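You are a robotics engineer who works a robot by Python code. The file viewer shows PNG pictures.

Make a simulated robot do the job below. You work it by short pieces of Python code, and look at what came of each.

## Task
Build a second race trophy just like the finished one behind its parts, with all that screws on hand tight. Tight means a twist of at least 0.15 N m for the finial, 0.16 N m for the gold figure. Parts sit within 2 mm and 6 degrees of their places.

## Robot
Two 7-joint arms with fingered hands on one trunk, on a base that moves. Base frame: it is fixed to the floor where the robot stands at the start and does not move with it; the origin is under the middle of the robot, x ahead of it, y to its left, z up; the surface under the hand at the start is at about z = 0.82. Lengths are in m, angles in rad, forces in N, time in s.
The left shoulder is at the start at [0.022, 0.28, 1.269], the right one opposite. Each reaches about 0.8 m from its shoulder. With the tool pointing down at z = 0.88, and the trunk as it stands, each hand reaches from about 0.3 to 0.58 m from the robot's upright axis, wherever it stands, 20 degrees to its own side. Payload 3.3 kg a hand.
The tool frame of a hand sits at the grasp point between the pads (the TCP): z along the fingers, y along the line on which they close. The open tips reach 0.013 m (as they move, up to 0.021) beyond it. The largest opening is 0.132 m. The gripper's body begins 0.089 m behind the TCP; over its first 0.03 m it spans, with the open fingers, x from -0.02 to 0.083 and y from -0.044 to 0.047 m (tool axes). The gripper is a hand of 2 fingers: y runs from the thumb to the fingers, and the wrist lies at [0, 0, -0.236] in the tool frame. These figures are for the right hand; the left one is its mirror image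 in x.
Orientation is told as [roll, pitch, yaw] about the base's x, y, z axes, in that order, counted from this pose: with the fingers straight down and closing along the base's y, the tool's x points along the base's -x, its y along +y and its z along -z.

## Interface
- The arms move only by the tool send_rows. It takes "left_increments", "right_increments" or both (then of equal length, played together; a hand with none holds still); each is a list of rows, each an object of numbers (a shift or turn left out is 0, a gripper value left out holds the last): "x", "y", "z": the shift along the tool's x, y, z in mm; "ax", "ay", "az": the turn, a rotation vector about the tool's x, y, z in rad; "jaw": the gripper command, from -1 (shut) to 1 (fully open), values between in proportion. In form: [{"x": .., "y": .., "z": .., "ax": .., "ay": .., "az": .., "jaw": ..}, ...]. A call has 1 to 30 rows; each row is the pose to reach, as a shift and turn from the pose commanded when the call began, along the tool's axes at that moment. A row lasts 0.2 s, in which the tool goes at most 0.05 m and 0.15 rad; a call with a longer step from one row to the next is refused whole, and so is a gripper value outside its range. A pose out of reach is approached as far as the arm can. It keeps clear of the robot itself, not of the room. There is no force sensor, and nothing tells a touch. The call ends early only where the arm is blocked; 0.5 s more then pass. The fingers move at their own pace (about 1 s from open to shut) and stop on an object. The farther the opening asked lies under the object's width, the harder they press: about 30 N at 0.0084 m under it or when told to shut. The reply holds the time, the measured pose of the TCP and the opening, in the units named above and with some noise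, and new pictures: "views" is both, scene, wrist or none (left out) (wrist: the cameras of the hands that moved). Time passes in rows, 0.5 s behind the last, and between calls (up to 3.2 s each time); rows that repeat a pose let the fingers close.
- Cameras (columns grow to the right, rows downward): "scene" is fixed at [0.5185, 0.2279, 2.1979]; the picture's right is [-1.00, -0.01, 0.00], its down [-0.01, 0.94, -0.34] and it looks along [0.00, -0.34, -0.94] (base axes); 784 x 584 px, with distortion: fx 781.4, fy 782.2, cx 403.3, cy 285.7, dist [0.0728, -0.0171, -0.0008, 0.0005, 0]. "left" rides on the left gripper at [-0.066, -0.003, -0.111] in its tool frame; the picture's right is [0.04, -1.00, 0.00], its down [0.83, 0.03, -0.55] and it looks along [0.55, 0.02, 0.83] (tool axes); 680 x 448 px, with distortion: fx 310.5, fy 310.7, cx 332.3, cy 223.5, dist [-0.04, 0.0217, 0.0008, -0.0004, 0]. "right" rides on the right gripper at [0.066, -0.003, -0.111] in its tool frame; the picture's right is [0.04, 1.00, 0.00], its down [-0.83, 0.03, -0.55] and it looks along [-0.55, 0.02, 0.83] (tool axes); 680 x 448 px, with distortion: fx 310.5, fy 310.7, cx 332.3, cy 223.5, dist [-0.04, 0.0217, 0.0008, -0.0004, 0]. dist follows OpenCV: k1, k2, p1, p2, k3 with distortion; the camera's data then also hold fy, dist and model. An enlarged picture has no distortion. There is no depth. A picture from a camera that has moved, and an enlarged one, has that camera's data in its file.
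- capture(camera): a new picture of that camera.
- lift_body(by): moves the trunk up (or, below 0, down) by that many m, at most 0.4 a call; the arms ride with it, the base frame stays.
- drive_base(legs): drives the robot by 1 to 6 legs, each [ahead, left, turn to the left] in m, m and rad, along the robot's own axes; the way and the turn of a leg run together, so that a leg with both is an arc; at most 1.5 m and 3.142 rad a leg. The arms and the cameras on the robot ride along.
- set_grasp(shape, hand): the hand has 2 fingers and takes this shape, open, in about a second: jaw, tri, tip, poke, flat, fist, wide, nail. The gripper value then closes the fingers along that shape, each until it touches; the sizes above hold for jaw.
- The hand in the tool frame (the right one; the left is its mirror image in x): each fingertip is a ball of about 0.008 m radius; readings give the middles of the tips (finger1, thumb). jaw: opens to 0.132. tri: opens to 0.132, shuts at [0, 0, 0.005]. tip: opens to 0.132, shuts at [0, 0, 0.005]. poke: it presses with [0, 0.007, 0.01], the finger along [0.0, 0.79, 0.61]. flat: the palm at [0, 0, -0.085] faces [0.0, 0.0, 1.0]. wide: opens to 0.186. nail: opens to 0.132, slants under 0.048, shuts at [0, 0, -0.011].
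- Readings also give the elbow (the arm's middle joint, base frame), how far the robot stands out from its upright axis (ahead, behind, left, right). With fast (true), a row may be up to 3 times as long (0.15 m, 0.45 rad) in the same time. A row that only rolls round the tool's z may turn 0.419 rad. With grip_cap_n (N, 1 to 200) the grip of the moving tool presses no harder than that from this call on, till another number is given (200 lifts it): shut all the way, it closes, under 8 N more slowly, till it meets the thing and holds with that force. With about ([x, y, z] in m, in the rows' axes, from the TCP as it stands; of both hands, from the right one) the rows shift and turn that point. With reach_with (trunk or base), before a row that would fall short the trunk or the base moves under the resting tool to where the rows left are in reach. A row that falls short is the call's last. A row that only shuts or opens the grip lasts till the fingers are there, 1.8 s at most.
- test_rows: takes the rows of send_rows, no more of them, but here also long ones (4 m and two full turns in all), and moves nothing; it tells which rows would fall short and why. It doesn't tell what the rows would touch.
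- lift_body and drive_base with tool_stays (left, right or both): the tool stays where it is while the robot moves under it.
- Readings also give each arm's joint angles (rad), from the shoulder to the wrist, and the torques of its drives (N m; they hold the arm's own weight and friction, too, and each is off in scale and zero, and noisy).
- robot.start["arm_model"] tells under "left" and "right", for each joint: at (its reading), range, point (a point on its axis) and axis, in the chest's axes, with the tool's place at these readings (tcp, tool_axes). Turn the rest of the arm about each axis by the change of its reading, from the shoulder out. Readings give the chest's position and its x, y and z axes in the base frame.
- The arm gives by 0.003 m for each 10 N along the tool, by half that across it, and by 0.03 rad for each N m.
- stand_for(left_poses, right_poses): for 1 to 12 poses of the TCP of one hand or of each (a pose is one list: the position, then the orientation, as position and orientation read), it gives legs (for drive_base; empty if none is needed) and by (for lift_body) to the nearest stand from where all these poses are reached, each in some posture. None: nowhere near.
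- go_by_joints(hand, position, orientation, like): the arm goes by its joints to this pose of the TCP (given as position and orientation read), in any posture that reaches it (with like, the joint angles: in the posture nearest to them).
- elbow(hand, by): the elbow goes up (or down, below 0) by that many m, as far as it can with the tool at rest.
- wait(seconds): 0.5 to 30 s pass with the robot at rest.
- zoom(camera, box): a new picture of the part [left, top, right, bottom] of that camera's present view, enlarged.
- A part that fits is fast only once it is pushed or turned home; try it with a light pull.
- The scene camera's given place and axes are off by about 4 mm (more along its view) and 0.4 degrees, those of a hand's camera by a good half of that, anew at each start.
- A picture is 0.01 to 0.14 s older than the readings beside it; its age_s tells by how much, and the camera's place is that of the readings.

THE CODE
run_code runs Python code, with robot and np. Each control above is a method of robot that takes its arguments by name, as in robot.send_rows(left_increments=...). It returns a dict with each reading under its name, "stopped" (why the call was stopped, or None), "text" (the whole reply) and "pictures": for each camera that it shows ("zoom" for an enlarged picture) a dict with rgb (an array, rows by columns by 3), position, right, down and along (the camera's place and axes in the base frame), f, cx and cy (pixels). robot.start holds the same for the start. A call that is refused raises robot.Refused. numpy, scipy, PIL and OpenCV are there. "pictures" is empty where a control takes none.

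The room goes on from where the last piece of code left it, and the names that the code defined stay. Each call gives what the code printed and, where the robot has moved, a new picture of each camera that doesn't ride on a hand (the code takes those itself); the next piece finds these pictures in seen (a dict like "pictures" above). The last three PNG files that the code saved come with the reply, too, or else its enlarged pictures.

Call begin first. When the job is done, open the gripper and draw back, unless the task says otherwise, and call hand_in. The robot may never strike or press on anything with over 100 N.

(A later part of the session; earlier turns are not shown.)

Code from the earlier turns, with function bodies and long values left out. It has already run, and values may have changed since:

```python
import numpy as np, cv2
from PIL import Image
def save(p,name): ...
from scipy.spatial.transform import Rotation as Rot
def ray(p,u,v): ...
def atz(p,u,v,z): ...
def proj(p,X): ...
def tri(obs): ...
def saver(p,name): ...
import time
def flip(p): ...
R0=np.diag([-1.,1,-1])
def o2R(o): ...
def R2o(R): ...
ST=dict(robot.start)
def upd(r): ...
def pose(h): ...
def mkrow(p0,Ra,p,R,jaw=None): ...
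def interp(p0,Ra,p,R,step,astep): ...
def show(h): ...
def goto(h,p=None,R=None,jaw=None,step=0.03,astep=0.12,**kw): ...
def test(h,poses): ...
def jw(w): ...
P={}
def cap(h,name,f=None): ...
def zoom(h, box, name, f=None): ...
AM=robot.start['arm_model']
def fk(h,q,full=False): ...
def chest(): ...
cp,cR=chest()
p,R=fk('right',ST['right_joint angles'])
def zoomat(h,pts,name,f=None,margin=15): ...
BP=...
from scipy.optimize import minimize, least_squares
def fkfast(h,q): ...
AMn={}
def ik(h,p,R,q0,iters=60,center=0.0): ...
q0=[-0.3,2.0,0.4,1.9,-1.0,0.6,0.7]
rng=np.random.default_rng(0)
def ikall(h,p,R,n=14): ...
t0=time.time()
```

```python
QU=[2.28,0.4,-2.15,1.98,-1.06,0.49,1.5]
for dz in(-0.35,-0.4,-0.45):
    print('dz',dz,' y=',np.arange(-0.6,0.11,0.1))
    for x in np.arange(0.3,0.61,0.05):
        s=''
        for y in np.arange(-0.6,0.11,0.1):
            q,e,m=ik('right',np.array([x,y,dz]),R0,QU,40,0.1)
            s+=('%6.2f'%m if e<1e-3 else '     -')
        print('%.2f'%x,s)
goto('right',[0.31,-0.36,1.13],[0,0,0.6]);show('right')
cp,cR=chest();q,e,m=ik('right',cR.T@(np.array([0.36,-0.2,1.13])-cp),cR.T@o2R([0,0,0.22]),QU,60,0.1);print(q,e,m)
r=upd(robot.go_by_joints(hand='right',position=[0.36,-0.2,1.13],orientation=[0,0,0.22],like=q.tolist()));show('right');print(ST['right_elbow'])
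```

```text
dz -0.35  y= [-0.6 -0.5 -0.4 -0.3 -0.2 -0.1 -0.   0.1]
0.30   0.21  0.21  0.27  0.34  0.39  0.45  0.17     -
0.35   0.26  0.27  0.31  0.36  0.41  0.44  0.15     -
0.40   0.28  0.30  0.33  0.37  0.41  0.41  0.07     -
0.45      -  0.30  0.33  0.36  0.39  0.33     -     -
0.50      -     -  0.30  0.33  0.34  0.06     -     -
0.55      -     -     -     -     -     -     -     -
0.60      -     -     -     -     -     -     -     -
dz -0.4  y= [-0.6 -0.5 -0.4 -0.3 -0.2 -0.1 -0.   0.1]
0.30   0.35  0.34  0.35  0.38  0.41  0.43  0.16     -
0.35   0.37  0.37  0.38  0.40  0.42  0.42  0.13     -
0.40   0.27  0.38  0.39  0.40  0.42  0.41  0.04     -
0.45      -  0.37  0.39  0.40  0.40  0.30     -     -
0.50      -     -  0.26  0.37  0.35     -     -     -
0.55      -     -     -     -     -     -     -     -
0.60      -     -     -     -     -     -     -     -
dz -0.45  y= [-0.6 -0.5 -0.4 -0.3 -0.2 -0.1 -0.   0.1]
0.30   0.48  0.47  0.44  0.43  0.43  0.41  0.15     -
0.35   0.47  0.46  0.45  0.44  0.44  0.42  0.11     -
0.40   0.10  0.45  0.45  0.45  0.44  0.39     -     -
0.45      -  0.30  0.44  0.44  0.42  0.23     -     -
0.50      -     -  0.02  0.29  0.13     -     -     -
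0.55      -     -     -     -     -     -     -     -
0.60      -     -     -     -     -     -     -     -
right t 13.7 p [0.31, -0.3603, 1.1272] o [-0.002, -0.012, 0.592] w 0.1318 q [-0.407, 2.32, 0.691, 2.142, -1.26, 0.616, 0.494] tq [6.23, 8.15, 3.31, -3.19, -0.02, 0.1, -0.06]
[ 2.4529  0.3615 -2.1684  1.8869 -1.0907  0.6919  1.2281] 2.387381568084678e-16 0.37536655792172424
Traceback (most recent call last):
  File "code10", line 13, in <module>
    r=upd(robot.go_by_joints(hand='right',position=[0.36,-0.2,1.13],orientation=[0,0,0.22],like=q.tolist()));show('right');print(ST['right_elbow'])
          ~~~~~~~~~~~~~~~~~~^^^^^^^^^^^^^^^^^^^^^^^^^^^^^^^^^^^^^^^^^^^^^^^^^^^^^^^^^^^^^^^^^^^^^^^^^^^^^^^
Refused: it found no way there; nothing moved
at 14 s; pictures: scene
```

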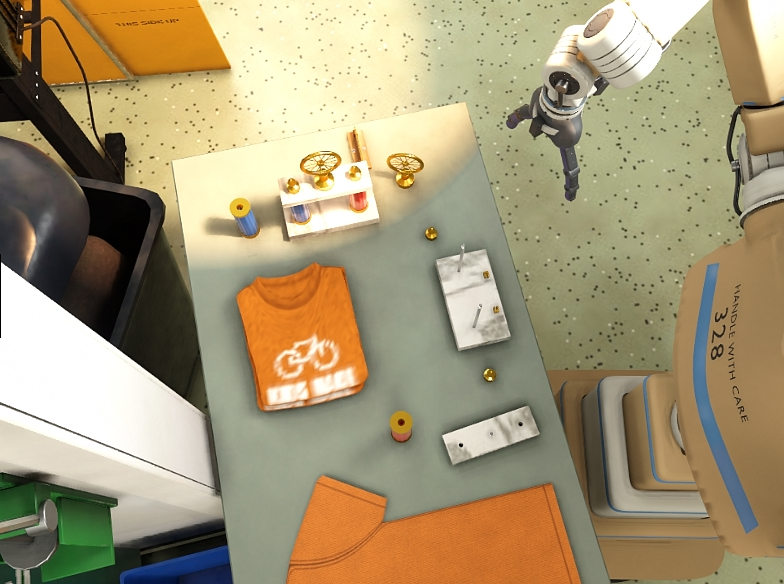

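```python
qa=np.array(ST['right_joint angles']);qb=q.copy()
cp,cR=chest()
for s in np.linspace(0,1,11):
    qq=qa+(qb-qa)*s;p,R,pts,_=fkfast('right',qq)
    print('%.1f'%s,qq.round(2),'tcp',cp+cR@p,'z',(cR@R)[:,2].round(2),'elb',(cp+cR@pts[3]).round(2))
# self-motion at a given pose, without limits
for P_ in ([0.3,-0.45,1.13],[0.25,-0.55,1.1],[0.3,-0.6,1.0]):
    print(P_)
    for m,qq in ikall('right',cR.T@(np.array(P_)-cp),cR.T@o2R([0,0,0.2]),25): print('  ',round(m,2),qq.round(2))
```

```text
0.0 [-0.41  2.32  0.69  2.14 -1.26  0.62  0.49] tcp [ 0.3065 -0.3579  1.1286] z [ 0.01  0.   -1.  ] elb [ 0.13 -0.48  1.45]
0.1 [-0.12  2.12  0.41  2.12 -1.24  0.62  0.57] tcp [ 0.3    -0.3977  1.1349] z [ 0.1   0.15 -0.98] elb [ 0.07 -0.52  1.43]
0.2 [ 0.16  1.93  0.12  2.09 -1.23  0.63  0.64] tcp [ 0.2964 -0.404   1.1235] z [ 0.18  0.34 -0.92] elb [ 0.03 -0.55  1.38]
0.3 [ 0.45  1.73 -0.17  2.07 -1.21  0.64  0.71] tcp [ 0.3037 -0.377   1.1077] z [ 0.21  0.53 -0.82] elb [ 0.03 -0.57  1.32]
0.4 [ 0.74  1.54 -0.45  2.04 -1.19  0.65  0.79] tcp [ 0.3178 -0.3242  1.0999] z [ 0.18  0.69 -0.7 ] elb [ 0.06 -0.57  1.27]
0.5 [ 1.02  1.34 -0.74  2.01 -1.18  0.65  0.86] tcp [ 0.3279 -0.258   1.1036] z [ 0.07  0.79 -0.61] elb [ 0.1  -0.56  1.24]
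0.6 [ 1.31  1.14 -1.02  1.99 -1.16  0.66  0.93] tcp [ 0.327  -0.1942  1.112 ] z [-0.08  0.8  -0.6 ] elb [ 0.16 -0.53  1.24]
0.7 [ 1.59  0.95 -1.31  1.96 -1.14  0.67  1.01] tcp [ 0.318  -0.1479  1.1153] z [-0.2   0.71 -0.68] elb [ 0.21 -0.5   1.28]
0.8 [ 1.88  0.75 -1.6   1.94 -1.12  0.68  1.08] tcp [ 0.3138 -0.131   1.1105] z [-0.24  0.53 -0.81] elb [ 0.24 -0.46  1.34]
0.9 [ 2.17  0.56 -1.88  1.91 -1.11  0.68  1.15] tcp [ 0.3273 -0.1491  1.1082] z [-0.16  0.29 -0.94] elb [ 0.24 -0.41  1.41]
1.0 [ 2.45  0.36 -2.17  1.89 -1.09  0.69  1.23] tcp [ 0.36 -0.2   1.13] z [ 0.  0. -1.] elb [ 0.21 -0.36  1.47]
[0.3, -0.45, 1.13]
   0.25 [ 2.52 -0.15  2.04  2.01  0.89  0.71  1.06]
   0.24 [ 2.5  -0.16  2.02  2.    0.92  0.71  1.07]
   0.22 [-0.18  2.34  0.21  1.98 -1.17  0.66  0.51]
   0.22 [-0.18  2.35  0.2   1.98 -1.15  0.66  0.51]
   0.0 [-0.14  2.57 -0.07  2.01 -0.78  0.73  0.61]
[0.25, -0.55, 1.1]
   0.54 [2.43 0.14 1.85 1.91 0.87 0.65 0.78]
   0.54 [2.43 0.14 1.85 1.91 0.87 0.65 0.78]
   0.54 [2.43 0.14 1.85 1.91 0.87 0.65 0.78]
   0.54 [2.43 0.14 1.85 1.91 0.87 0.65 0.78]
   0.29 [ 0.03  2.27 -0.27  1.88 -1.11  0.6   0.15]
   0.29 [ 0.03  2.28 -0.27  1.88 -1.1   0.6   0.15]
   0.29 [ 0.03  2.28 -0.27  1.88 -1.1   0.6   0.15]
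   0.03 [ 0.06  2.08 -0.06  1.83 -1.43  0.49  0.07]
[0.3, -0.6, 1.0]
   0.52 [2.13 0.39 2.05 1.55 0.88 0.52 0.95]
   0.52 [2.13 0.39 2.05 1.55 0.88 0.52 0.95]
   0.51 [2.13 0.39 2.05 1.55 0.87 0.52 0.95]
   0.51 [2.13 0.39 2.06 1.55 0.87 0.52 0.94]
   0.45 [2.18 0.41 2.11 1.56 0.77 0.55 0.9 ]
   0.44 [-0.48  2.13 -0.1   1.54 -0.93  0.51  0.06]
   0.39 [-0.48  2.18 -0.18  1.56 -0.82  0.54  0.11]
   0.37 [-0.5   2.04  0.05  1.5  -1.09  0.44 -0.03]
   0.28 [2.33 0.48 2.29 1.6  0.44 0.62 0.73]
   0.22 [-0.55  1.95  0.23  1.46 -1.25  0.36 -0.1 ]
   0.06 [-0.68  1.87  0.51  1.41 -1.41  0.26 -0.17]
at 14 s; pictures: none, as the robot has not moved
```

```python
def goq(h,qq):
    cp,cR=chest();p,R,_,_=fkfast(h,np.array(qq))
    r=upd(robot.go_by_joints(hand=h,position=(cp+cR@p).tolist(),orientation=R2o(cR@R).tolist(),like=[float(x) for x in qq]));show(h);return r
for s in (0.2,0.4,0.6,0.8,1.0):
    goq('right',qa+(qb-qa)*s)
print(ST['chest position'])
```

```text
right t 15.2 p [0.2974, -0.4045, 1.1233] o [0.336, -0.205, 0.039] w 0.1318 q [0.188, 1.925, 0.106, 2.107, -1.229, 0.628, 0.646] tq [3.94, 13.82, 4.02, -2.01, 0.4, 0.3, -0.01]
right t 16.7 p [0.319, -0.3237, 1.1012] o [0.787, -0.132, -0.118] w 0.1318 q [0.552, 1.534, -0.265, 2.056, -1.19, 0.641, 0.796] tq [4.68, 12.75, 4.4, -0.71, 0.67, 0.6, -0.03]
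right t 18.4 p [0.3304, -0.1932, 1.1164] o [0.93, -0.038, 0.125] w 0.1318 q [1.309, 1.141, -1.007, 2.005, -1.157, 0.658, 0.958] tq [7.25, 2.22, 4.35, -0.55, 0.74, 0.44, -0.06]
right t 19.8 p [0.3155, -0.1316, 1.1115] o [0.622, 0.051, 0.357] w 0.1318 q [1.838, 0.747, -1.529, 1.941, -1.178, 0.661, 1.08] tq [9.14, -1.22, 4.39, -1.36, 0.43, 0.35, 0.0]
right t 21.7 p [0.3604, -0.1985, 1.1333] o [-0.002, 0.005, 0.219] w 0.1318 q [2.419, 0.377, -2.1, 1.888, -1.162, 0.675, 1.222] tq [8.09, -0.66, 3.13, -3.43, 0.01, 0.02, -0.06]
[0.006, 0.0012, 1.2723]
at 22 s; pictures: scene
```

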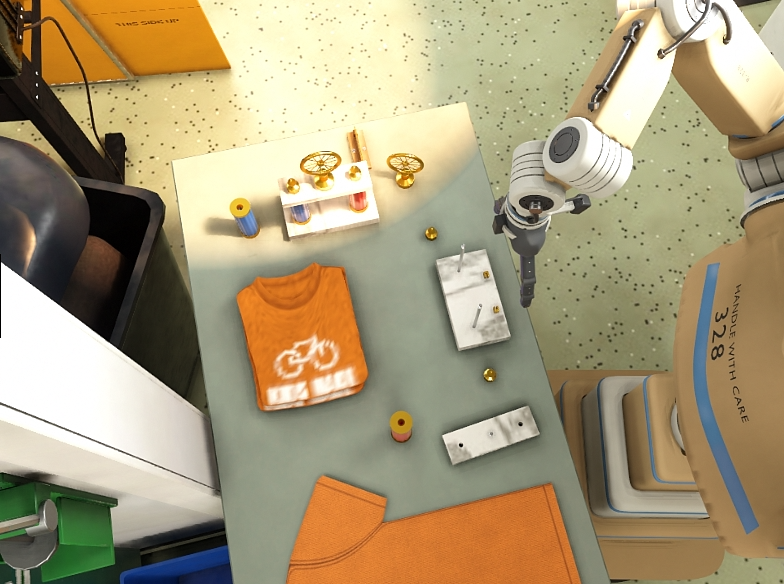

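```python
goto('right',[0.40,-0.27,1.04],[0,0,0.22+1.57]);show('right');robot.wait(seconds=0.5);upd(robot.wait(seconds=0.5))
zoomat('right',BP,'s3z','a.png')
goto('right',[0.45,-0.22,1.04],[0,0,0.22+3.0]);upd(robot.wait(seconds=0.5));show('right')
zoomat('right',BP,'s4z','b.png')
goto('right',[0.42,-0.22,1.04],[0,0,0.22+1.0]);goto('right',[0.39,-0.17,1.04],[0,0,0.22-1.3]);upd(robot.wait(seconds=0.5));show('right')
zoomat('right',BP,'s5z','c.png')
```

```text
right t 25.1 p [0.3988, -0.2711, 1.0428] o [-0.002, -0.002, 1.792] w 0.1318 q [2.189, 0.531, -2.231, 1.815, -1.129, 0.421, -0.585] tq [9.86, -1.54, 3.58, -2.19, 0.04, -0.13, -0.01]
right t 29.9 p [0.4518, -0.219, 1.0389] o [0.001, 0.0, -3.063] w 0.1318 q [2.103, 0.279, -2.248, 1.485, -1.093, 0.536, -2.054] tq [10.53, -0.23, 3.18, -2.84, 0.05, -0.01, -0.04]
right t 38.6 p [0.3889, -0.1686, 1.0413] o [-0.004, 0.0, -1.076] w 0.1318 q [2.056, 0.309, -1.972, 1.759, -1.243, 0.398, 2.501] tq [10.01, 1.19, 3.77, -2.11, 0.04, 0.05, -0.05]
at 39 s; pictures: scene, a.png, b.png, c.png
```

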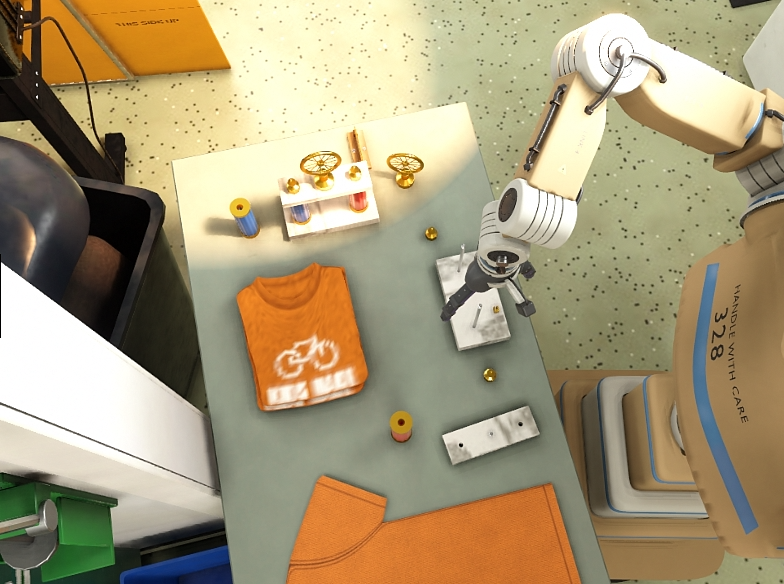

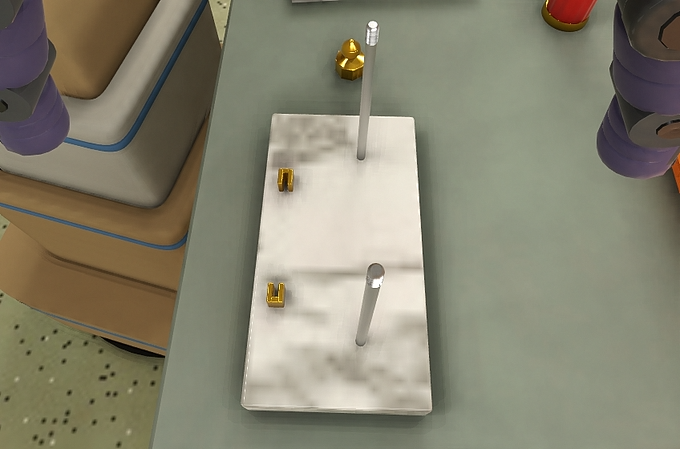

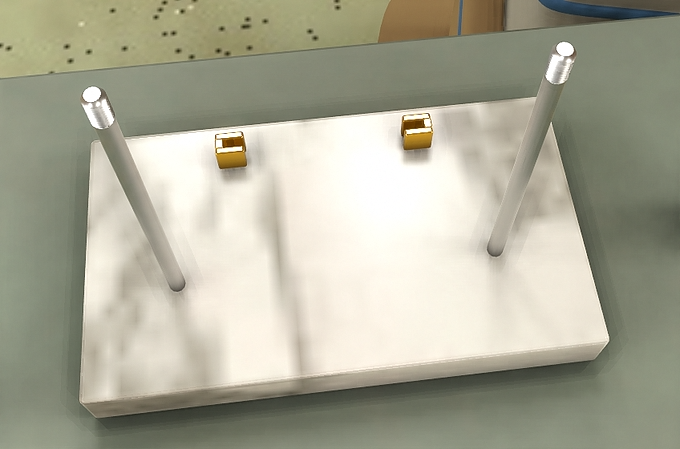

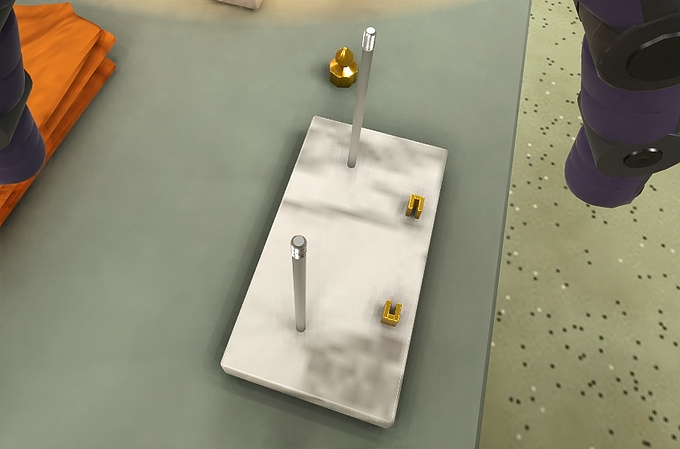

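```python
OBS={'s1z':dict(Bt=(123,48),At=(537,58),Bb=(194,241),Ab=(483,249),c4=(129,157),c1=(557,168),c3=(84,398),c2=(581,409)),
's2z':dict(Bt=(281,21),At=(431,241),Bb=(292,137),Ab=(393,299),c3=(187,143),c4=(316,77),c1=(480,318),c2=(329,428)),
's3z':dict(Bt=(372,24),At=(375,271),Bb=(361,157),Ab=(360,342),c3=(273,114),c4=(414,117),c1=(432,410),c2=(242,405)),
's4z':dict(At=(92,94),Bt=(565,49),Ab=(177,285),Bb=(495,250),c2=(92,141),c1=(80,403),c4=(608,341)),
's5z':dict(At=(370,31),Bt=(298,242),Ab=(351,164),Bb=(301,328),c1=(315,116),c2=(447,150),c3=(393,423),c4=(221,364))}
def corr(p,x):
    # x: shift (3) and turn (3) of the camera in the tool frame
    q=dict(p);Rt=p['pose'][1];D=Rot.from_rotvec(Rt@x[3:6]).as_matrix()
    q['position']=np.array(p['position'])+Rt@x[:3]
    for k in('right','down','along'): q[k]=D@np.array(p[k])
    return q
def BA(OBS,prior=True):
    names=sorted({n for o in OBS.values() for n in o})
    X0=np.array([tri([(P[k],*o[n]) for k,o in OBS.items() if n in o])[0] for n in names])
    def res(v):
        X=v[6:].reshape(-1,3);r=[]
        for k,o in OBS.items():
            q=corr(P[k],v[:6])
            for n,uv in o.items():
                Xi=X[names.index(n)];r+=list((proj(q,Xi)[0]-uv)/q['f']*np.linalg.norm(Xi-q['position'])*1000/0.25)
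        return np.r_[r,v[:3]/0.003,v[3:6]/0.005]
    s=least_squares(res,np.r_[np.zeros(6),X0.ravel()],x_scale=0.001)
    C=np.linalg.inv(s.jac.T@s.jac)
    print('rms mm',np.sqrt(np.mean(s.fun[:-6]**2))*0.25,'before',np.sqrt(np.mean(res(np.r_[np.zeros(6),X0.ravel()])[:-6]**2))*0.25,'x',s.x[:6]*1000,'sd',np.sqrt(np.diag(C))[:9]*1000)
    return s.x[:6],dict(zip(names,s.x[6:].reshape(-1,3))),s
HE,X,s=BA(OBS)
for n,v in X.items(): print(n,v)
print(np.linalg.norm(X['At']-X['Bt']),np.linalg.norm(X['Ab']-X['Bb']),np.linalg.norm(X['c1']-X['c4']),np.linalg.norm(X['c1']-X['c2']))
for k in OBS:
    p=P[k];pp,Rt=p['pose'];print(k,Rt.T@(p['position']-pp),Rt.T@p['along'],p['f'])
```

```text
rms mm 0.33268794204528507 before 1.2828394058526598 x [ 2.8346  0.1118 -0.9579 -0.6151  5.7288 15.9239] sd [0.59   0.3468 2.9132 0.6622 1.6941 2.3241 0.1859 0.1923 3.0276]
Ab [ 0.4178 -0.2828  0.8384]
At [ 0.4174 -0.2825  0.9665]
Bb [ 0.3936 -0.1732  0.8381]
Bt [ 0.3937 -0.1736  0.9666]
c1 [ 0.4595 -0.3059  0.838 ]
c2 [ 0.366  -0.3263  0.8386]
c3 [ 0.3281 -0.1559  0.8384]
c4 [ 0.4221 -0.1349  0.8383]
0.11142914494408826 0.1122361349095845 0.17497592913770477 0.09569037463607177
s1z [ 0.0665 -0.0039 -0.1097] [-0.5539  0.0236  0.8323] 891.1
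s2z [ 0.0665 -0.0034 -0.11  ] [-0.5521  0.0199  0.8335] 550.7
s3z [ 0.0666 -0.003  -0.1077] [-0.5516  0.0219  0.8338] 542.5
s4z [ 0.0654 -0.0021 -0.1091] [-0.5512  0.0222  0.834 ] 920.1
s5z [ 0.0649 -0.0032 -0.1108] [-0.552   0.0223  0.8336] 534.3
at 39 s; pictures: none, as the robot has not moved
```

```python
nom=np.array([0.066,-0.003,-0.111])
for k in OBS:
    p=P[k];pp,Rt=p['pose'];print(k,'pos',p['position'],'diff base',(p['position']-pp-Rt@nom)*1000,'right',Rt.T@p['right'],'down',Rt.T@p['down'],p['cx'],p['cy'],p['rgb'].shape)
for n in X: print(n,*tri([(P[k],*o[n]) for k,o in OBS.items() if n in o]))
for i in range(3):
    upd(robot.wait(seconds=0.5));p=cap('right','_t');pp,Rt=p['pose'];print(pp,p['position'],Rt.T@(p['position']-pp),p['age_s'],ST['robot x, y, heading'],ST['chest position'])
```

```text
s1z pos [ 0.276  -0.2688  1.1601] diff base [-0.2712 -0.9449 -1.3381] right [-0.0399 -0.9992  0.0017] down [ 0.8316 -0.0323  0.5545] 358.9 81.10000000000002 (449, 680, 3)
s2z pos [ 0.3657 -0.3146  1.1674] diff base [ 0.2574 -0.5896 -1.0187] right [-0.0384 -0.9992 -0.0015] down [ 0.833  -0.0328  0.5524] 317.9 44.39999999999998 (449, 680, 3)
s3z pos [ 0.4159 -0.3358  1.1506] diff base [ 0.1051 -0.6185 -3.2789] right [-0.0399 -0.9992 -0.0002] down [ 0.8332 -0.0334  0.5521] 335.2 104.89999999999998 (449, 680, 3)
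s4z pos [ 0.5168 -0.2117  1.148 ] diff base [-0.552  -0.9832 -1.8969] right [-0.0409 -0.9992 -0.0006] down [ 0.8334 -0.0344  0.5516] 349.0 57.0 (449, 680, 3)
s5z pos [ 0.3557 -0.1128  1.1521] diff base [ 0.3897 -1.0706 -0.2111] right [-0.0406 -0.9992 -0.0001] down [ 0.8329 -0.0339  0.5524] 307.2 134.60000000000002 (449, 680, 3)
Ab [ 0.4177 -0.28    0.8502] [np.float64(1.53), np.float64(1.61), np.float64(2.07), np.float64(1.64), np.float64(2.48)]
At [ 0.4175 -0.28    0.9723] [np.float64(1.16), np.float64(1.1), np.float64(2.08), np.float64(1.48), np.float64(2.58)]
Bb [ 0.3927 -0.1748  0.8499] [np.float64(1.09), np.float64(1.85), np.float64(1.52), np.float64(1.77), np.float64(2.21)]
Bt [ 0.3927 -0.1749  0.9725] [np.float64(0.72), np.float64(1.4), np.float64(1.91), np.float64(1.68), np.float64(2.55)]
c1 [ 0.4582 -0.3015  0.85  ] [np.float64(0.7), np.float64(1.44), np.float64(1.43), np.float64(1.79), np.float64(1.71)]
c2 [ 0.3686 -0.3226  0.8505] [np.float64(1.35), np.float64(1.2), np.float64(1.63), np.float64(1.72), np.float64(1.86)]
c3 [ 0.3293 -0.1587  0.8502] [np.float64(0.73), np.float64(1.18), np.float64(1.55), np.float64(2.36)]
c4 [ 0.4195 -0.1376  0.8503] [np.float64(1.23), np.float64(1.25), np.float64(1.35), np.float64(1.87), np.float64(2.09)]
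[ 0.389  -0.1687  1.0413] [ 0.3557 -0.1129  1.1521] [ 0.0649 -0.0033 -0.1108] 0.037 [-0.0027, 0.0012, -0.006] [0.0064, 0.0014, 1.2708]
[ 0.389  -0.1687  1.0413] [ 0.3557 -0.1129  1.1521] [ 0.0649 -0.0033 -0.1108] 0.014 [-0.0027, 0.0012, -0.006] [0.0064, 0.0014, 1.2708]
[ 0.389  -0.1687  1.0413] [ 0.3557 -0.1129  1.1521] [ 0.0649 -0.0033 -0.1108] 0.023 [-0.0027, 0.0012, -0.006] [0.0064, 0.0014, 1.2708]
at 40 s; pictures: scene
```

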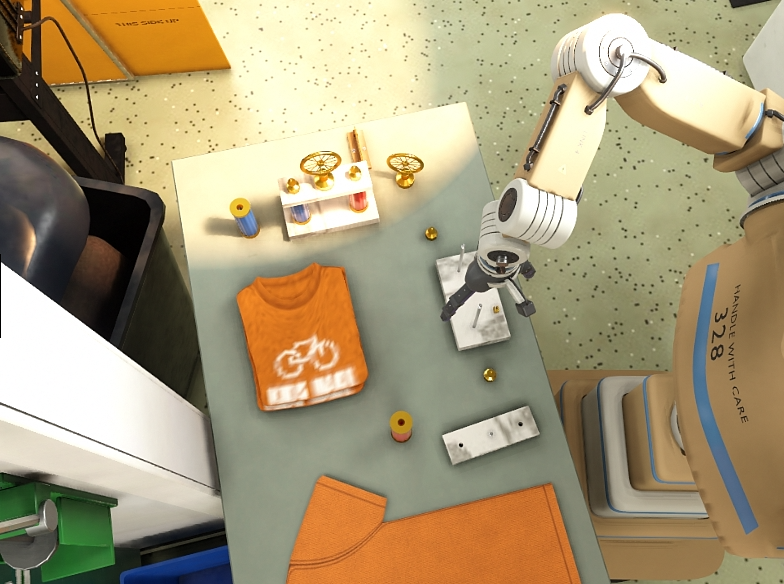

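```python
_c=np.array([[0.0400,0.9992,0.0],[-0.8331,0.0334,-0.5521],[-0.5517,0.0221,0.8338]]).T  # right, down, along in tool axes (unflipped)
CT={'right':Rot.from_matrix(_c).as_matrix()}
CN={'right':np.array([0.066,-0.003,-0.111]),'left':np.array([-0.066,-0.003,-0.111])}
_l=np.array([[0.0400,-0.9992,0.0],[0.8331,0.0334,-0.5521],[0.5517,0.0221,0.8338]]).T
CT['left']=Rot.from_matrix(_l).as_matrix()
def campose(h,p=None):
    if p is None: p=cap(h,'_t')
    C=Rot.from_matrix(np.array([-p['right'],-p['down'],p['along']]).T).as_matrix()
    R=C@CT[h].T
    return p['position']-R@CN[h],R
goto('right',[0.37,-0.22,1.05],[0,0,0.22])
upd(robot.wait(seconds=0.5))
pa,Ra=pose('right');pc,Rc=campose('right')
seq=[(0,0,0),(0,20,0),(0,40,0),(0,60,0),(0,0,0),(0,-30,0),(0,-60,0),(0,-90,0),(-40,-90,0),(-80,-90,0),(-80,-40,0),(-80,0,-40),(-80,0,-80),(-40,0,-40),(0,0,0)]
last=np.zeros(3)
for i,d in enumerate(seq):
    d=np.array(d,float);dd=d-last;n=max(1,int(np.ceil(np.linalg.norm(dd)/20)))
    upd(robot.send_rows(right_increments=[dict(x=dd[0]*k/n,y=dd[1]*k/n,z=dd[2]*k/n) for k in range(1,n+1)]));last=d
    upd(robot.wait(seconds=0.5))
    p1,R1_=pose('right');p=zoomat('right',BP,'t%d'%i);p2,R2=campose('right',p)
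    print(d,'tcp err',(Ra.T@(p1-pa)*1000-d).round(1),(Rot.from_matrix(Ra.T@R1_).as_rotvec()*1000).round(0),'cam err',(Rc.T@(p2-pc)*1000-d).round(1),(Rot.from_matrix(Rc.T@R2).as_rotvec()*1000).round(1),ST['chest position'])
```

```text
[0. 0. 0.] tcp err [-0.1 -0.  -0.1] [0. 0. 0.] cam err [-0. -0. -0.] [-0.  -0.   0.3] [0.0054, 0.0013, 1.2717]
[ 0. 20.  0.] tcp err [ 0.4 -0.2 -0.9] [0. 0. 0.] cam err [ 0.8 -0.8  0.3] [-1.8 -0.9 -0.2] [0.0054, 0.0015, 1.2717]
[ 0. 40.  0.] tcp err [-1.1 -0.4  1.5] [0. 0. 0.] cam err [-1.1 -1.1  0.4] [-3.4 -2.5  1.2] [0.0054, 0.0016, 1.2717]
[ 0. 60.  0.] tcp err [ 0.6  0.1 -1.6] [0. 0. 0.] cam err [ 0.8 -0.9 -1.8] [-1.9 -0.7 -1.7] [0.0052, 0.0012, 1.2711]
[0. 0. 0.] tcp err [ 0.5 -0.6 -0.6] [0. 0. 0.] cam err [ 1.4 -0.2  1.5] [-2.3 -2.   0.2] [0.0057, 0.0001, 1.2717]
[  0. -30.   0.] tcp err [-0.1 -2.   0.4] [0. 0. 0.] cam err [-0.5 -0.9  1.3] [-2.8 -1.3 -2.3] [0.0057, -0.0001, 1.2719]
[  0. -60.   0.] tcp err [ 0.5 -1.4 -1.3] [0. 0. 0.] cam err [ 1.7 -1.   1. ] [-2.7  1.5 -0.4] [0.0056, -0.0003, 1.2719]
[  0. -90.   0.] tcp err [ 0.2 -2.4 -0.7] [0. 0. 0.] cam err [ 0.4 -1.3  0.2] [-1.  -0.6 -2. ] [0.0057, -0.0004, 1.2719]
[-40. -90.   0.] tcp err [-0.2  0.2 -0. ] [0. 0. 0.] cam err [0.2 0.2 0.2] [-3.8  0.  -0.4] [0.0059, -0.0002, 1.2719]
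[-80. -90.   0.] tcp err [-0.1 -0.8 -1.7] [ 0. -0.  2.] cam err [-0.8 -0.8 -1.1] [-2.6 -1.6 -0.2] [0.0061, -0.0001, 1.2714]
[-80. -40.   0.] tcp err [ 0.6 -2.5 -1.8] [-2. -0.  0.] cam err [ 0.3 -1.8 -0.5] [-1.5 -1.9 -1.3] [0.0061, 0.0002, 1.2714]
[-80.   0. -40.] tcp err [ 0.5  0.7 -1.2] [-2. -0.  0.] cam err [ 0.4  0.5 -2.6] [-4.5 -3.2 -1.3] [0.006, 0.0005, 1.2714]
[-80.   0. -80.] tcp err [ 0.6  1.5 -1.7] [-2. -0.  0.] cam err [ 2.2 -0.2 -1.2] [-2.3 -1.3 -0.9] [0.0073, 0.0008, 1.272]
[-40.   0. -40.] tcp err [ 0.4 -0.5 -1.1] [-2. -0.  0.] cam err [-0.7 -0.5  0.3] [-1.5  0.3 -1.3] [0.0065, 0.001, 1.271]
[0. 0. 0.] tcp err [-0.5 -1.8 -0.9] [-2. -0.  0.] cam err [-0.3 -2.1 -0.7] [-4.  -2.5 -0.9] [0.0064, 0.0009, 1.271]
at 65 s; pictures: scene, 120_zoom.png, 124_zoom.png, 128_zoom.png
```

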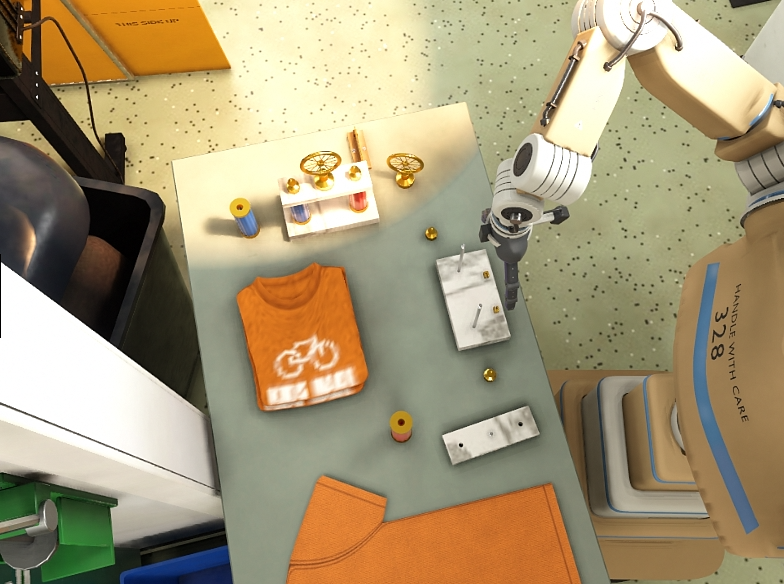

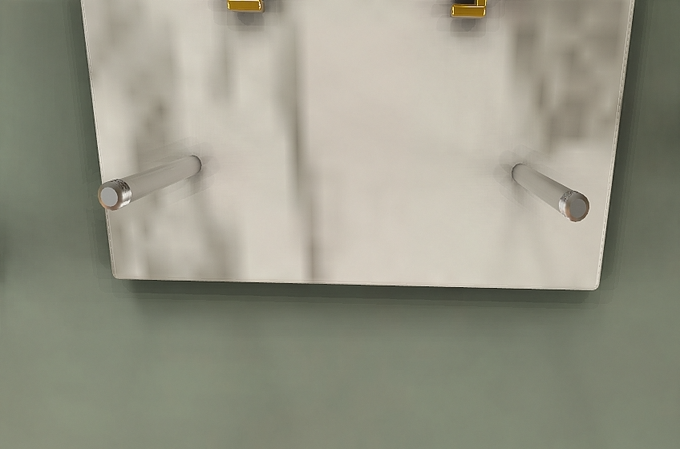

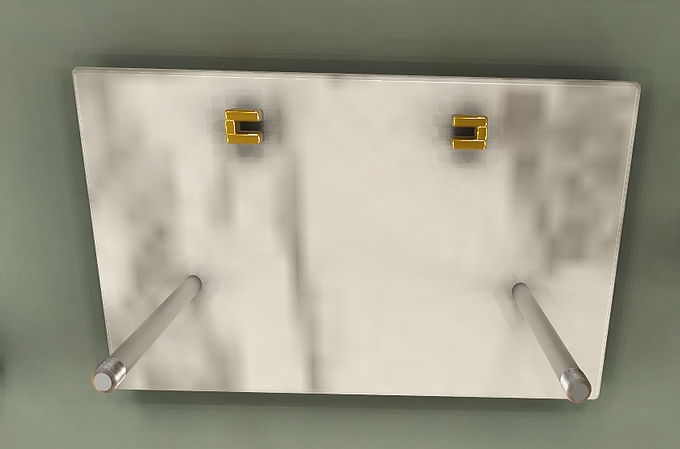

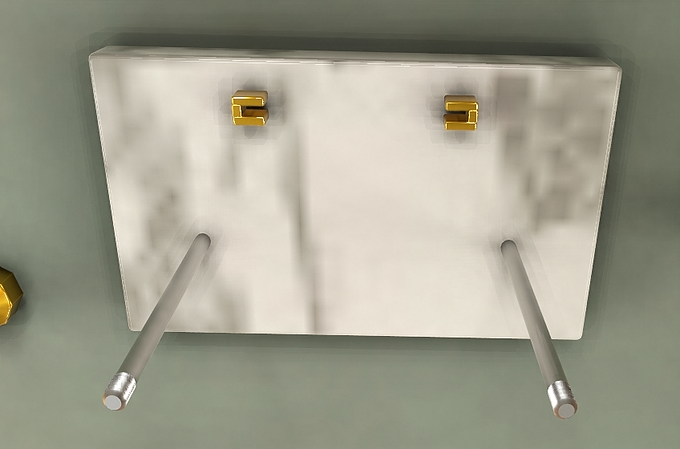

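```python
from scipy.ndimage import map_coordinates, gaussian_filter
def Tof(p,R):
    T=np.eye(4);T[:3,:3]=R;T[:3,3]=p;return T
def inv(T): return Tof(-T[:3,:3].T@T[:3,3],T[:3,:3].T)
def Texp(v): return Tof(v[:3],Rot.from_rotvec(v[3:6]).as_matrix())
def Tlog(T): return np.r_[T[:3,3],Rot.from_matrix(T[:3,:3]).as_rotvec()]
def Rz(a): return Rot.from_rotvec([0,0,a]).as_matrix()
def camT(p): return Tof(p['position'],Rot.from_matrix(np.array([p['right'],p['down'],p['along']]).T).as_matrix())
def pj(p,Tc,X):
    # Tc: camera pose in the frame of X
    c=(np.atleast_2d(X)-Tc[:3,3])@Tc[:3,:3];x=c[:,0]/c[:,2];y=c[:,1]/c[:,2]
    if p.get('dist') is not None:
        k1,k2,p1,p2,_=p['dist'];r2=x*x+y*y;g=1+k1*r2+k2*r2*r2
        x,y=x*g+2*p1*x*y+p2*(r2+2*x*x),y*g+p1*(r2+2*y*y)+2*p2*x*y
    return np.c_[x*p['f']+p['cx'],y*p.get('fy',p['f'])+p['cy']]
def withT(p,Tc):
    q=dict(p);q['position']=Tc[:3,3];q['right'],q['down'],q['along']=Tc[:3,:3].T;return q
def cylsil(a,b,r,C,n,sides=(1,-1),out=None):
    # silhouette points and tangents of a cylinder seen from C
    a=np.array(a,float);b=np.array(b,float);d=(b-a)/np.linalg.norm(b-a);v=C-a;v=v-d*(v@d);L=np.linalg.norm(v);e1=v/L;e2=np.cross(d,e1)
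    s=np.linspace(0,1,n)[:,None];Ps=[]
    if out is not None: sides=(1 if e2@np.array(out)>0 else -1,)
    for sg in sides: Ps.append(a+(b-a)*s+r*(e1*r/L+sg*e2*np.sqrt(1-(r/L)**2)))
    Ps=np.vstack(Ps);return Ps,np.tile(d,(len(Ps),1))
def circ(c,r,n,a0=0,a1=2*np.pi):
    t=a0+(a1-a0)*(np.arange(n)+.5)/n
    return np.array(c)+r*np.c_[np.cos(t),np.sin(t),0*t],np.c_[-np.sin(t),np.cos(t),0*t]
def line(a,b,n):
    a=np.array(a,float);b=np.array(b,float);return a+(b-a)*np.linspace(0,1,n)[:,None],np.tile((b-a)/np.linalg.norm(b-a),(n,1))
def cat(L): return np.vstack([l[0] for l in L]),np.vstack([l[1] for l in L])
def findedges(p,Tc,Ps,Ts,w,mask=None):
    if '_g' not in p: p['_g']=gaussian_filter(p['rgb'].astype(np.float32),(0.8,0.8,0))
    G=p['_g'];H,W=G.shape[:2]
    uv=pj(p,Tc,Ps);t=pj(p,Tc,Ps+Ts*1e-4)-uv;t/=np.linalg.norm(t,axis=1)[:,None]+1e-12;n=np.c_[-t[:,1],t[:,0]]
    s=np.arange(-w-1,w+1.01,0.5);prof=0
    for k in(-1.5,0,1.5):
        Q=uv[:,None]+n[:,None]*s[None,:,None]+t[:,None]*k
        prof=prof+np.stack([map_coordinates(G[...,c],[Q[...,1],Q[...,0]],order=1,mode='nearest') for c in range(3)],-1)/3
    g=np.linalg.norm(prof[:,2:]-prof[:,:-2],axis=2);ss=s[1:-1]
    gw=g*np.exp(-0.5*(ss/(w*1.2))**2)
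    i=gw[:,1:-1].argmax(1)+1;r=np.arange(len(i));a,b,c=g[r,i-1],g[r,i],g[r,i+1]
    off=ss[i]+0.5*np.clip(0.5*(a-c)/(a-2*b+c-1e-9),-1,1)
    ok=(b>4)&(b>=a)&(b>=c)&(uv[:,0]>4)&(uv[:,0]<W-5)&(uv[:,1]>4)&(uv[:,1]<H-5)
    if mask is not None: ok&=mask(uv)
    return uv+n*off[:,None],n,ok
BD=dict(a=0.0555,r=0.003,H=0.127,xf=0.061,xb=0.034,yl=0.0865,th=0.02,rt=0.002)
def basemodel(D,C,C0=None,rods=(1,-1)):
    C0=C if C0 is None else C0
    L=[];rb=0.001
    for s in rods:
        L.append(cylsil([0,s*D['a'],0.006],[0,s*D['a'],D['H']-0.014],D['r'],C,20))
        L.append(circ([0,s*D['a'],D['H']],D['rt'],16))
    x0,x1,y=-D['xf']+rb,D['xb']-rb,D['yl']-rb;m=0.005
    for (a,b,o,outside,n) in (([x0,-y+m],[x0,y-m],[-1,0],C0[0]<x0,40),([x1,-y+m],[x1,y-m],[1,0],C0[0]>x1,40),([x0+m,y],[x1-m,y],[0,1],C0[1]>y,25),([x0+m,-y],[x1-m,-y],[0,-1],C0[1]<-y,25)):
        z=-D['th']+rb if outside else -rb
        L.append(cylsil(a+[z],b+[z],rb,C,n,out=o+[0]))
    return cat(L)
def fitpose(p,Tc,model,ws=(10,6,3,2),prior=None,mask=None,quiet=False):
    # model(C,C0)->points,tangents ; returns camera pose in the model's frame
    T0=Tc.copy()
    for w in ws:
        C0=Tc[:3,3].copy();Ps,Ts=model(C0,C0);E,n,ok=findedges(p,Tc,Ps,Ts,w,mask)
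        def res(v):
            T=Texp(v)@Tc;r=((pj(p,T,Ps)-E)*n).sum(1)[ok]
            if prior is not None: r=np.r_[r,Tlog(T@inv(T0))/np.array(prior)*0.5]
            return r
        s=least_squares(res,np.zeros(6),loss='cauchy',f_scale=max(0.4,w/5),x_scale=[1e-3]*3+[5e-3]*3);Tc=Texp(s.x)@Tc
    r=s.fun[:ok.sum()]
    if not quiet: print('fit n',ok.sum(),'/',len(ok),'inl',(abs(r)<1).sum(),'med %.2f px'%np.median(abs(r)))
    return Tc
def overlay(p,Tc,Ps,f=None,img=None,col=(255,0,0),sc=1.5):
    im=cv2.resize(p['rgb'],None,fx=sc,fy=sc,interpolation=cv2.INTER_CUBIC) if img is None else img
    for u,v in pj(p,Tc,Ps):
        if abs(u)<1e4 and abs(v)<1e4: cv2.circle(im,(int(round(((u+.5)*sc-.5)*8)),int(round(((v+.5)*sc-.5)*8))),8,col,-1,cv2.LINE_AA,3)
    if f: Image.fromarray(im).save(f)
    return im
# first poses: clicked points for the s views, given poses for the t views
TB=Tof((X['Ab']+X['Bb'])/2,Rz(np.arctan2(X['Ab'][0]-X['Bb'][0],X['Bb'][1]-X['Ab'][1])))
for n in X: print(n,(inv(TB)@np.r_[X[n],1])[:3])
BD.update(a=0.0559,H=0.1283,xf=0.060,xb=0.036,yl=0.0875)
V={}
for k in list(OBS)+['t%d'%i for i in range(15)]:
    p=P[k];Tc=inv(TB)@camT(corr(p,HE))
    V[k]=fitpose(p,Tc,lambda C,C0:basemodel(BD,C,C0),ws=(12,8,5,3,3),prior=[.003]*3+[.02]*3)
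for k,f in(('s1z','a.png'),('t9','b.png'),('s5z','c.png')): overlay(P[k],V[k],basemodel(BD,V[k][:3,3])[0],f)
```

```text
Ab [ 0.     -0.0561  0.0002]
At [-0.0003 -0.0557  0.1283]
Bb [ 0.      0.0561 -0.0002]
Bt [0.     0.0557 0.1284]
c1 [ 0.0357 -0.0876 -0.0002]
c2 [-0.06   -0.0874  0.0004]
c3 [-0.0602  0.0872  0.0002]
c4 [0.0361 0.0873 0.0001]
fit n 191 / 242 inl 125 med 0.43 px
fit n 215 / 242 inl 178 med 0.23 px
fit n 209 / 242 inl 183 med 0.29 px
fit n 194 / 242 inl 119 med 0.35 px
fit n 213 / 242 inl 190 med 0.19 px
fit n 184 / 242 inl 145 med 0.37 px
fit n 177 / 242 inl 137 med 0.36 px
fit n 187 / 242 inl 139 med 0.38 px
fit n 155 / 242 inl 123 med 0.26 px
fit n 183 / 242 inl 141 med 0.39 px
fit n 190 / 242 inl 128 med 0.23 px
fit n 166 / 242 inl 129 med 0.39 px
fit n 162 / 242 inl 135 med 0.45 px
fit n 208 / 242 inl 162 med 0.36 px
fit n 155 / 242 inl 117 med 0.22 px
fit n 160 / 242 inl 123 med 0.19 px
fit n 171 / 242 inl 137 med 0.22 px
fit n 157 / 242 inl 123 med 0.21 px
fit n 193 / 242 inl 154 med 0.51 px
fit n 187 / 242 inl 147 med 0.36 px
at 65 s; pictures: a.png, b.png, c.png
```

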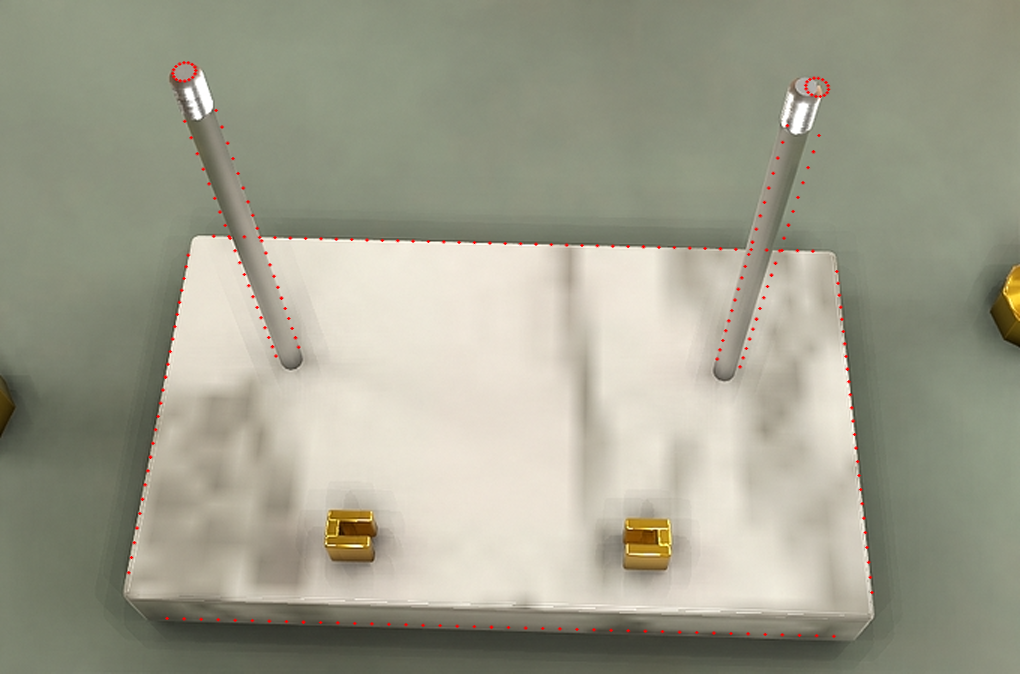

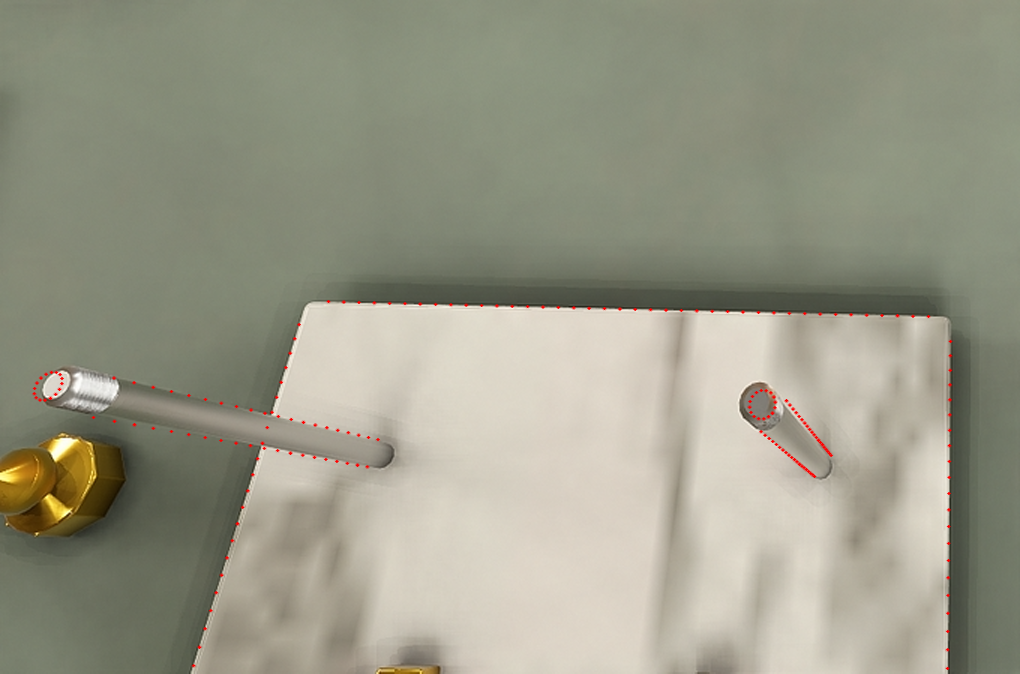

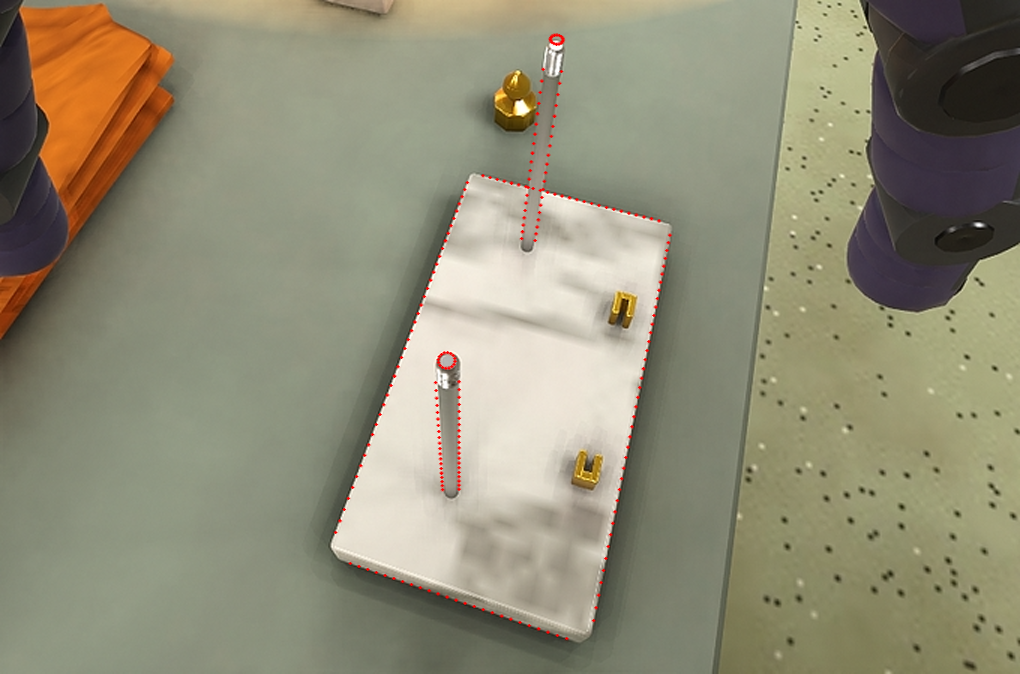

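```python
from scipy.sparse import lil_matrix
def jointfit(V,D,free,modelf,ws=(6,4,3,2),masks={}):
    keys=list(V)
    for w in ws:
        data=[]
        for k in keys:
            C0=V[k][:3,3].copy();Ps,Ts=modelf(D,C0,C0);data.append((C0,)+findedges(P[k],V[k],Ps,Ts,w,masks.get(k)))
        nf=len(free)
        def res(v):
            d=dict(D);d.update({n:D[n]+v[i] for i,n in enumerate(free)});r=[]
            for j,k in enumerate(keys):
                C0,E,n,ok=data[j];Ps,_=modelf(d,C0,C0)
                r.append(((pj(P[k],Texp(v[nf+6*j:nf+6*j+6])@V[k],Ps)-E)*n).sum(1)[ok])
            return np.concatenate(r)
        ns=[d[3].sum() for d in data];S=lil_matrix((sum(ns),nf+6*len(keys)),dtype=int);o=0
        for j,n in enumerate(ns): S[o:o+n,:nf]=1;S[o:o+n,nf+6*j:nf+6*j+6]=1;o+=n
        v=np.zeros(nf+6*len(keys))
        from scipy.optimize._numdiff import approx_derivative
        for it in range(6):
            r=res(v);J=approx_derivative(res,v,method='2-point',abs_step=1e-6,sparsity=S).toarray()
            wt=1/(1+(r/max(0.4,w/5))**2);v=v-np.linalg.solve(J.T@(J*wt[:,None])+np.eye(len(v))*1e2,J.T@(wt*r))
        D=dict(D);D.update({n:D[n]+v[i] for i,n in enumerate(free)})
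        V={k:Texp(v[nf+6*j:nf+6*j+6])@V[k] for j,k in enumerate(keys)}
        r=res(v);print(w,len(r),(abs(r)<1).mean().round(3),np.median(abs(r)).round(3),{n:round(D[n]*1000,2) for n in D})
    return V,D
BD=dict(a=0.054,r=0.0026,H=0.1224,xf=0.0578,xb=0.0345,yl=0.0843,th=0.02,rt=0.0017)
def pnp(p,obj,uv,Tc):
    s=least_squares(lambda v:(pj(p,Texp(v)@Tc,np.array(obj))-np.array(uv)).ravel(),np.zeros(6),x_scale=1e-3);return Texp(s.x)@Tc,np.abs(s.fun).max()
for k in V: V[k][:3,3]*=0.054/0.0559
V,BD=jointfit(V,BD,['r','H','xf','xb','yl','th','rt'],basemodel,ws=(8,8,6,4,3,2))
for k,f in(('s1z','a.png'),('t9','b.png'),('s4z','c.png')): overlay(P[k],V[k],basemodel(BD,V[k][:3,3])[0],f)
```

```text
8 4371 0.557 0.897 {'a': 54.0, 'r': np.float64(2.65), 'H': np.float64(123.44), 'xf': np.float64(58.47), 'xb': np.float64(35.34), 'yl': np.float64(85.34), 'th': np.float64(17.55), 'rt': np.float64(1.95)}
8 4444 0.827 0.211 {'a': 54.0, 'r': np.float64(2.65), 'H': np.float64(123.28), 'xf': np.float64(58.66), 'xb': np.float64(35.28), 'yl': np.float64(85.31), 'th': np.float64(20.28), 'rt': np.float64(2.0)}
6 4442 0.913 0.144 {'a': 54.0, 'r': np.float64(2.65), 'H': np.float64(123.32), 'xf': np.float64(58.74), 'xb': np.float64(35.28), 'yl': np.float64(85.31), 'th': np.float64(20.67), 'rt': np.float64(1.95)}
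4 4374 0.94 0.107 {'a': 54.0, 'r': np.float64(2.66), 'H': np.float64(123.37), 'xf': np.float64(58.76), 'xb': np.float64(35.28), 'yl': np.float64(85.32), 'th': np.float64(20.8), 'rt': np.float64(1.91)}
3 4283 0.965 0.089 {'a': 54.0, 'r': np.float64(2.66), 'H': np.float64(123.36), 'xf': np.float64(58.78), 'xb': np.float64(35.27), 'yl': np.float64(85.31), 'th': np.float64(20.8), 'rt': np.float64(1.9)}
2 4173 0.982 0.079 {'a': 54.0, 'r': np.float64(2.66), 'H': np.float64(123.4), 'xf': np.float64(58.78), 'xb': np.float64(35.28), 'yl': np.float64(85.32), 'th': np.float64(20.79), 'rt': np.float64(1.9)}
at 65 s; pictures: a.png, b.png, c.png
```

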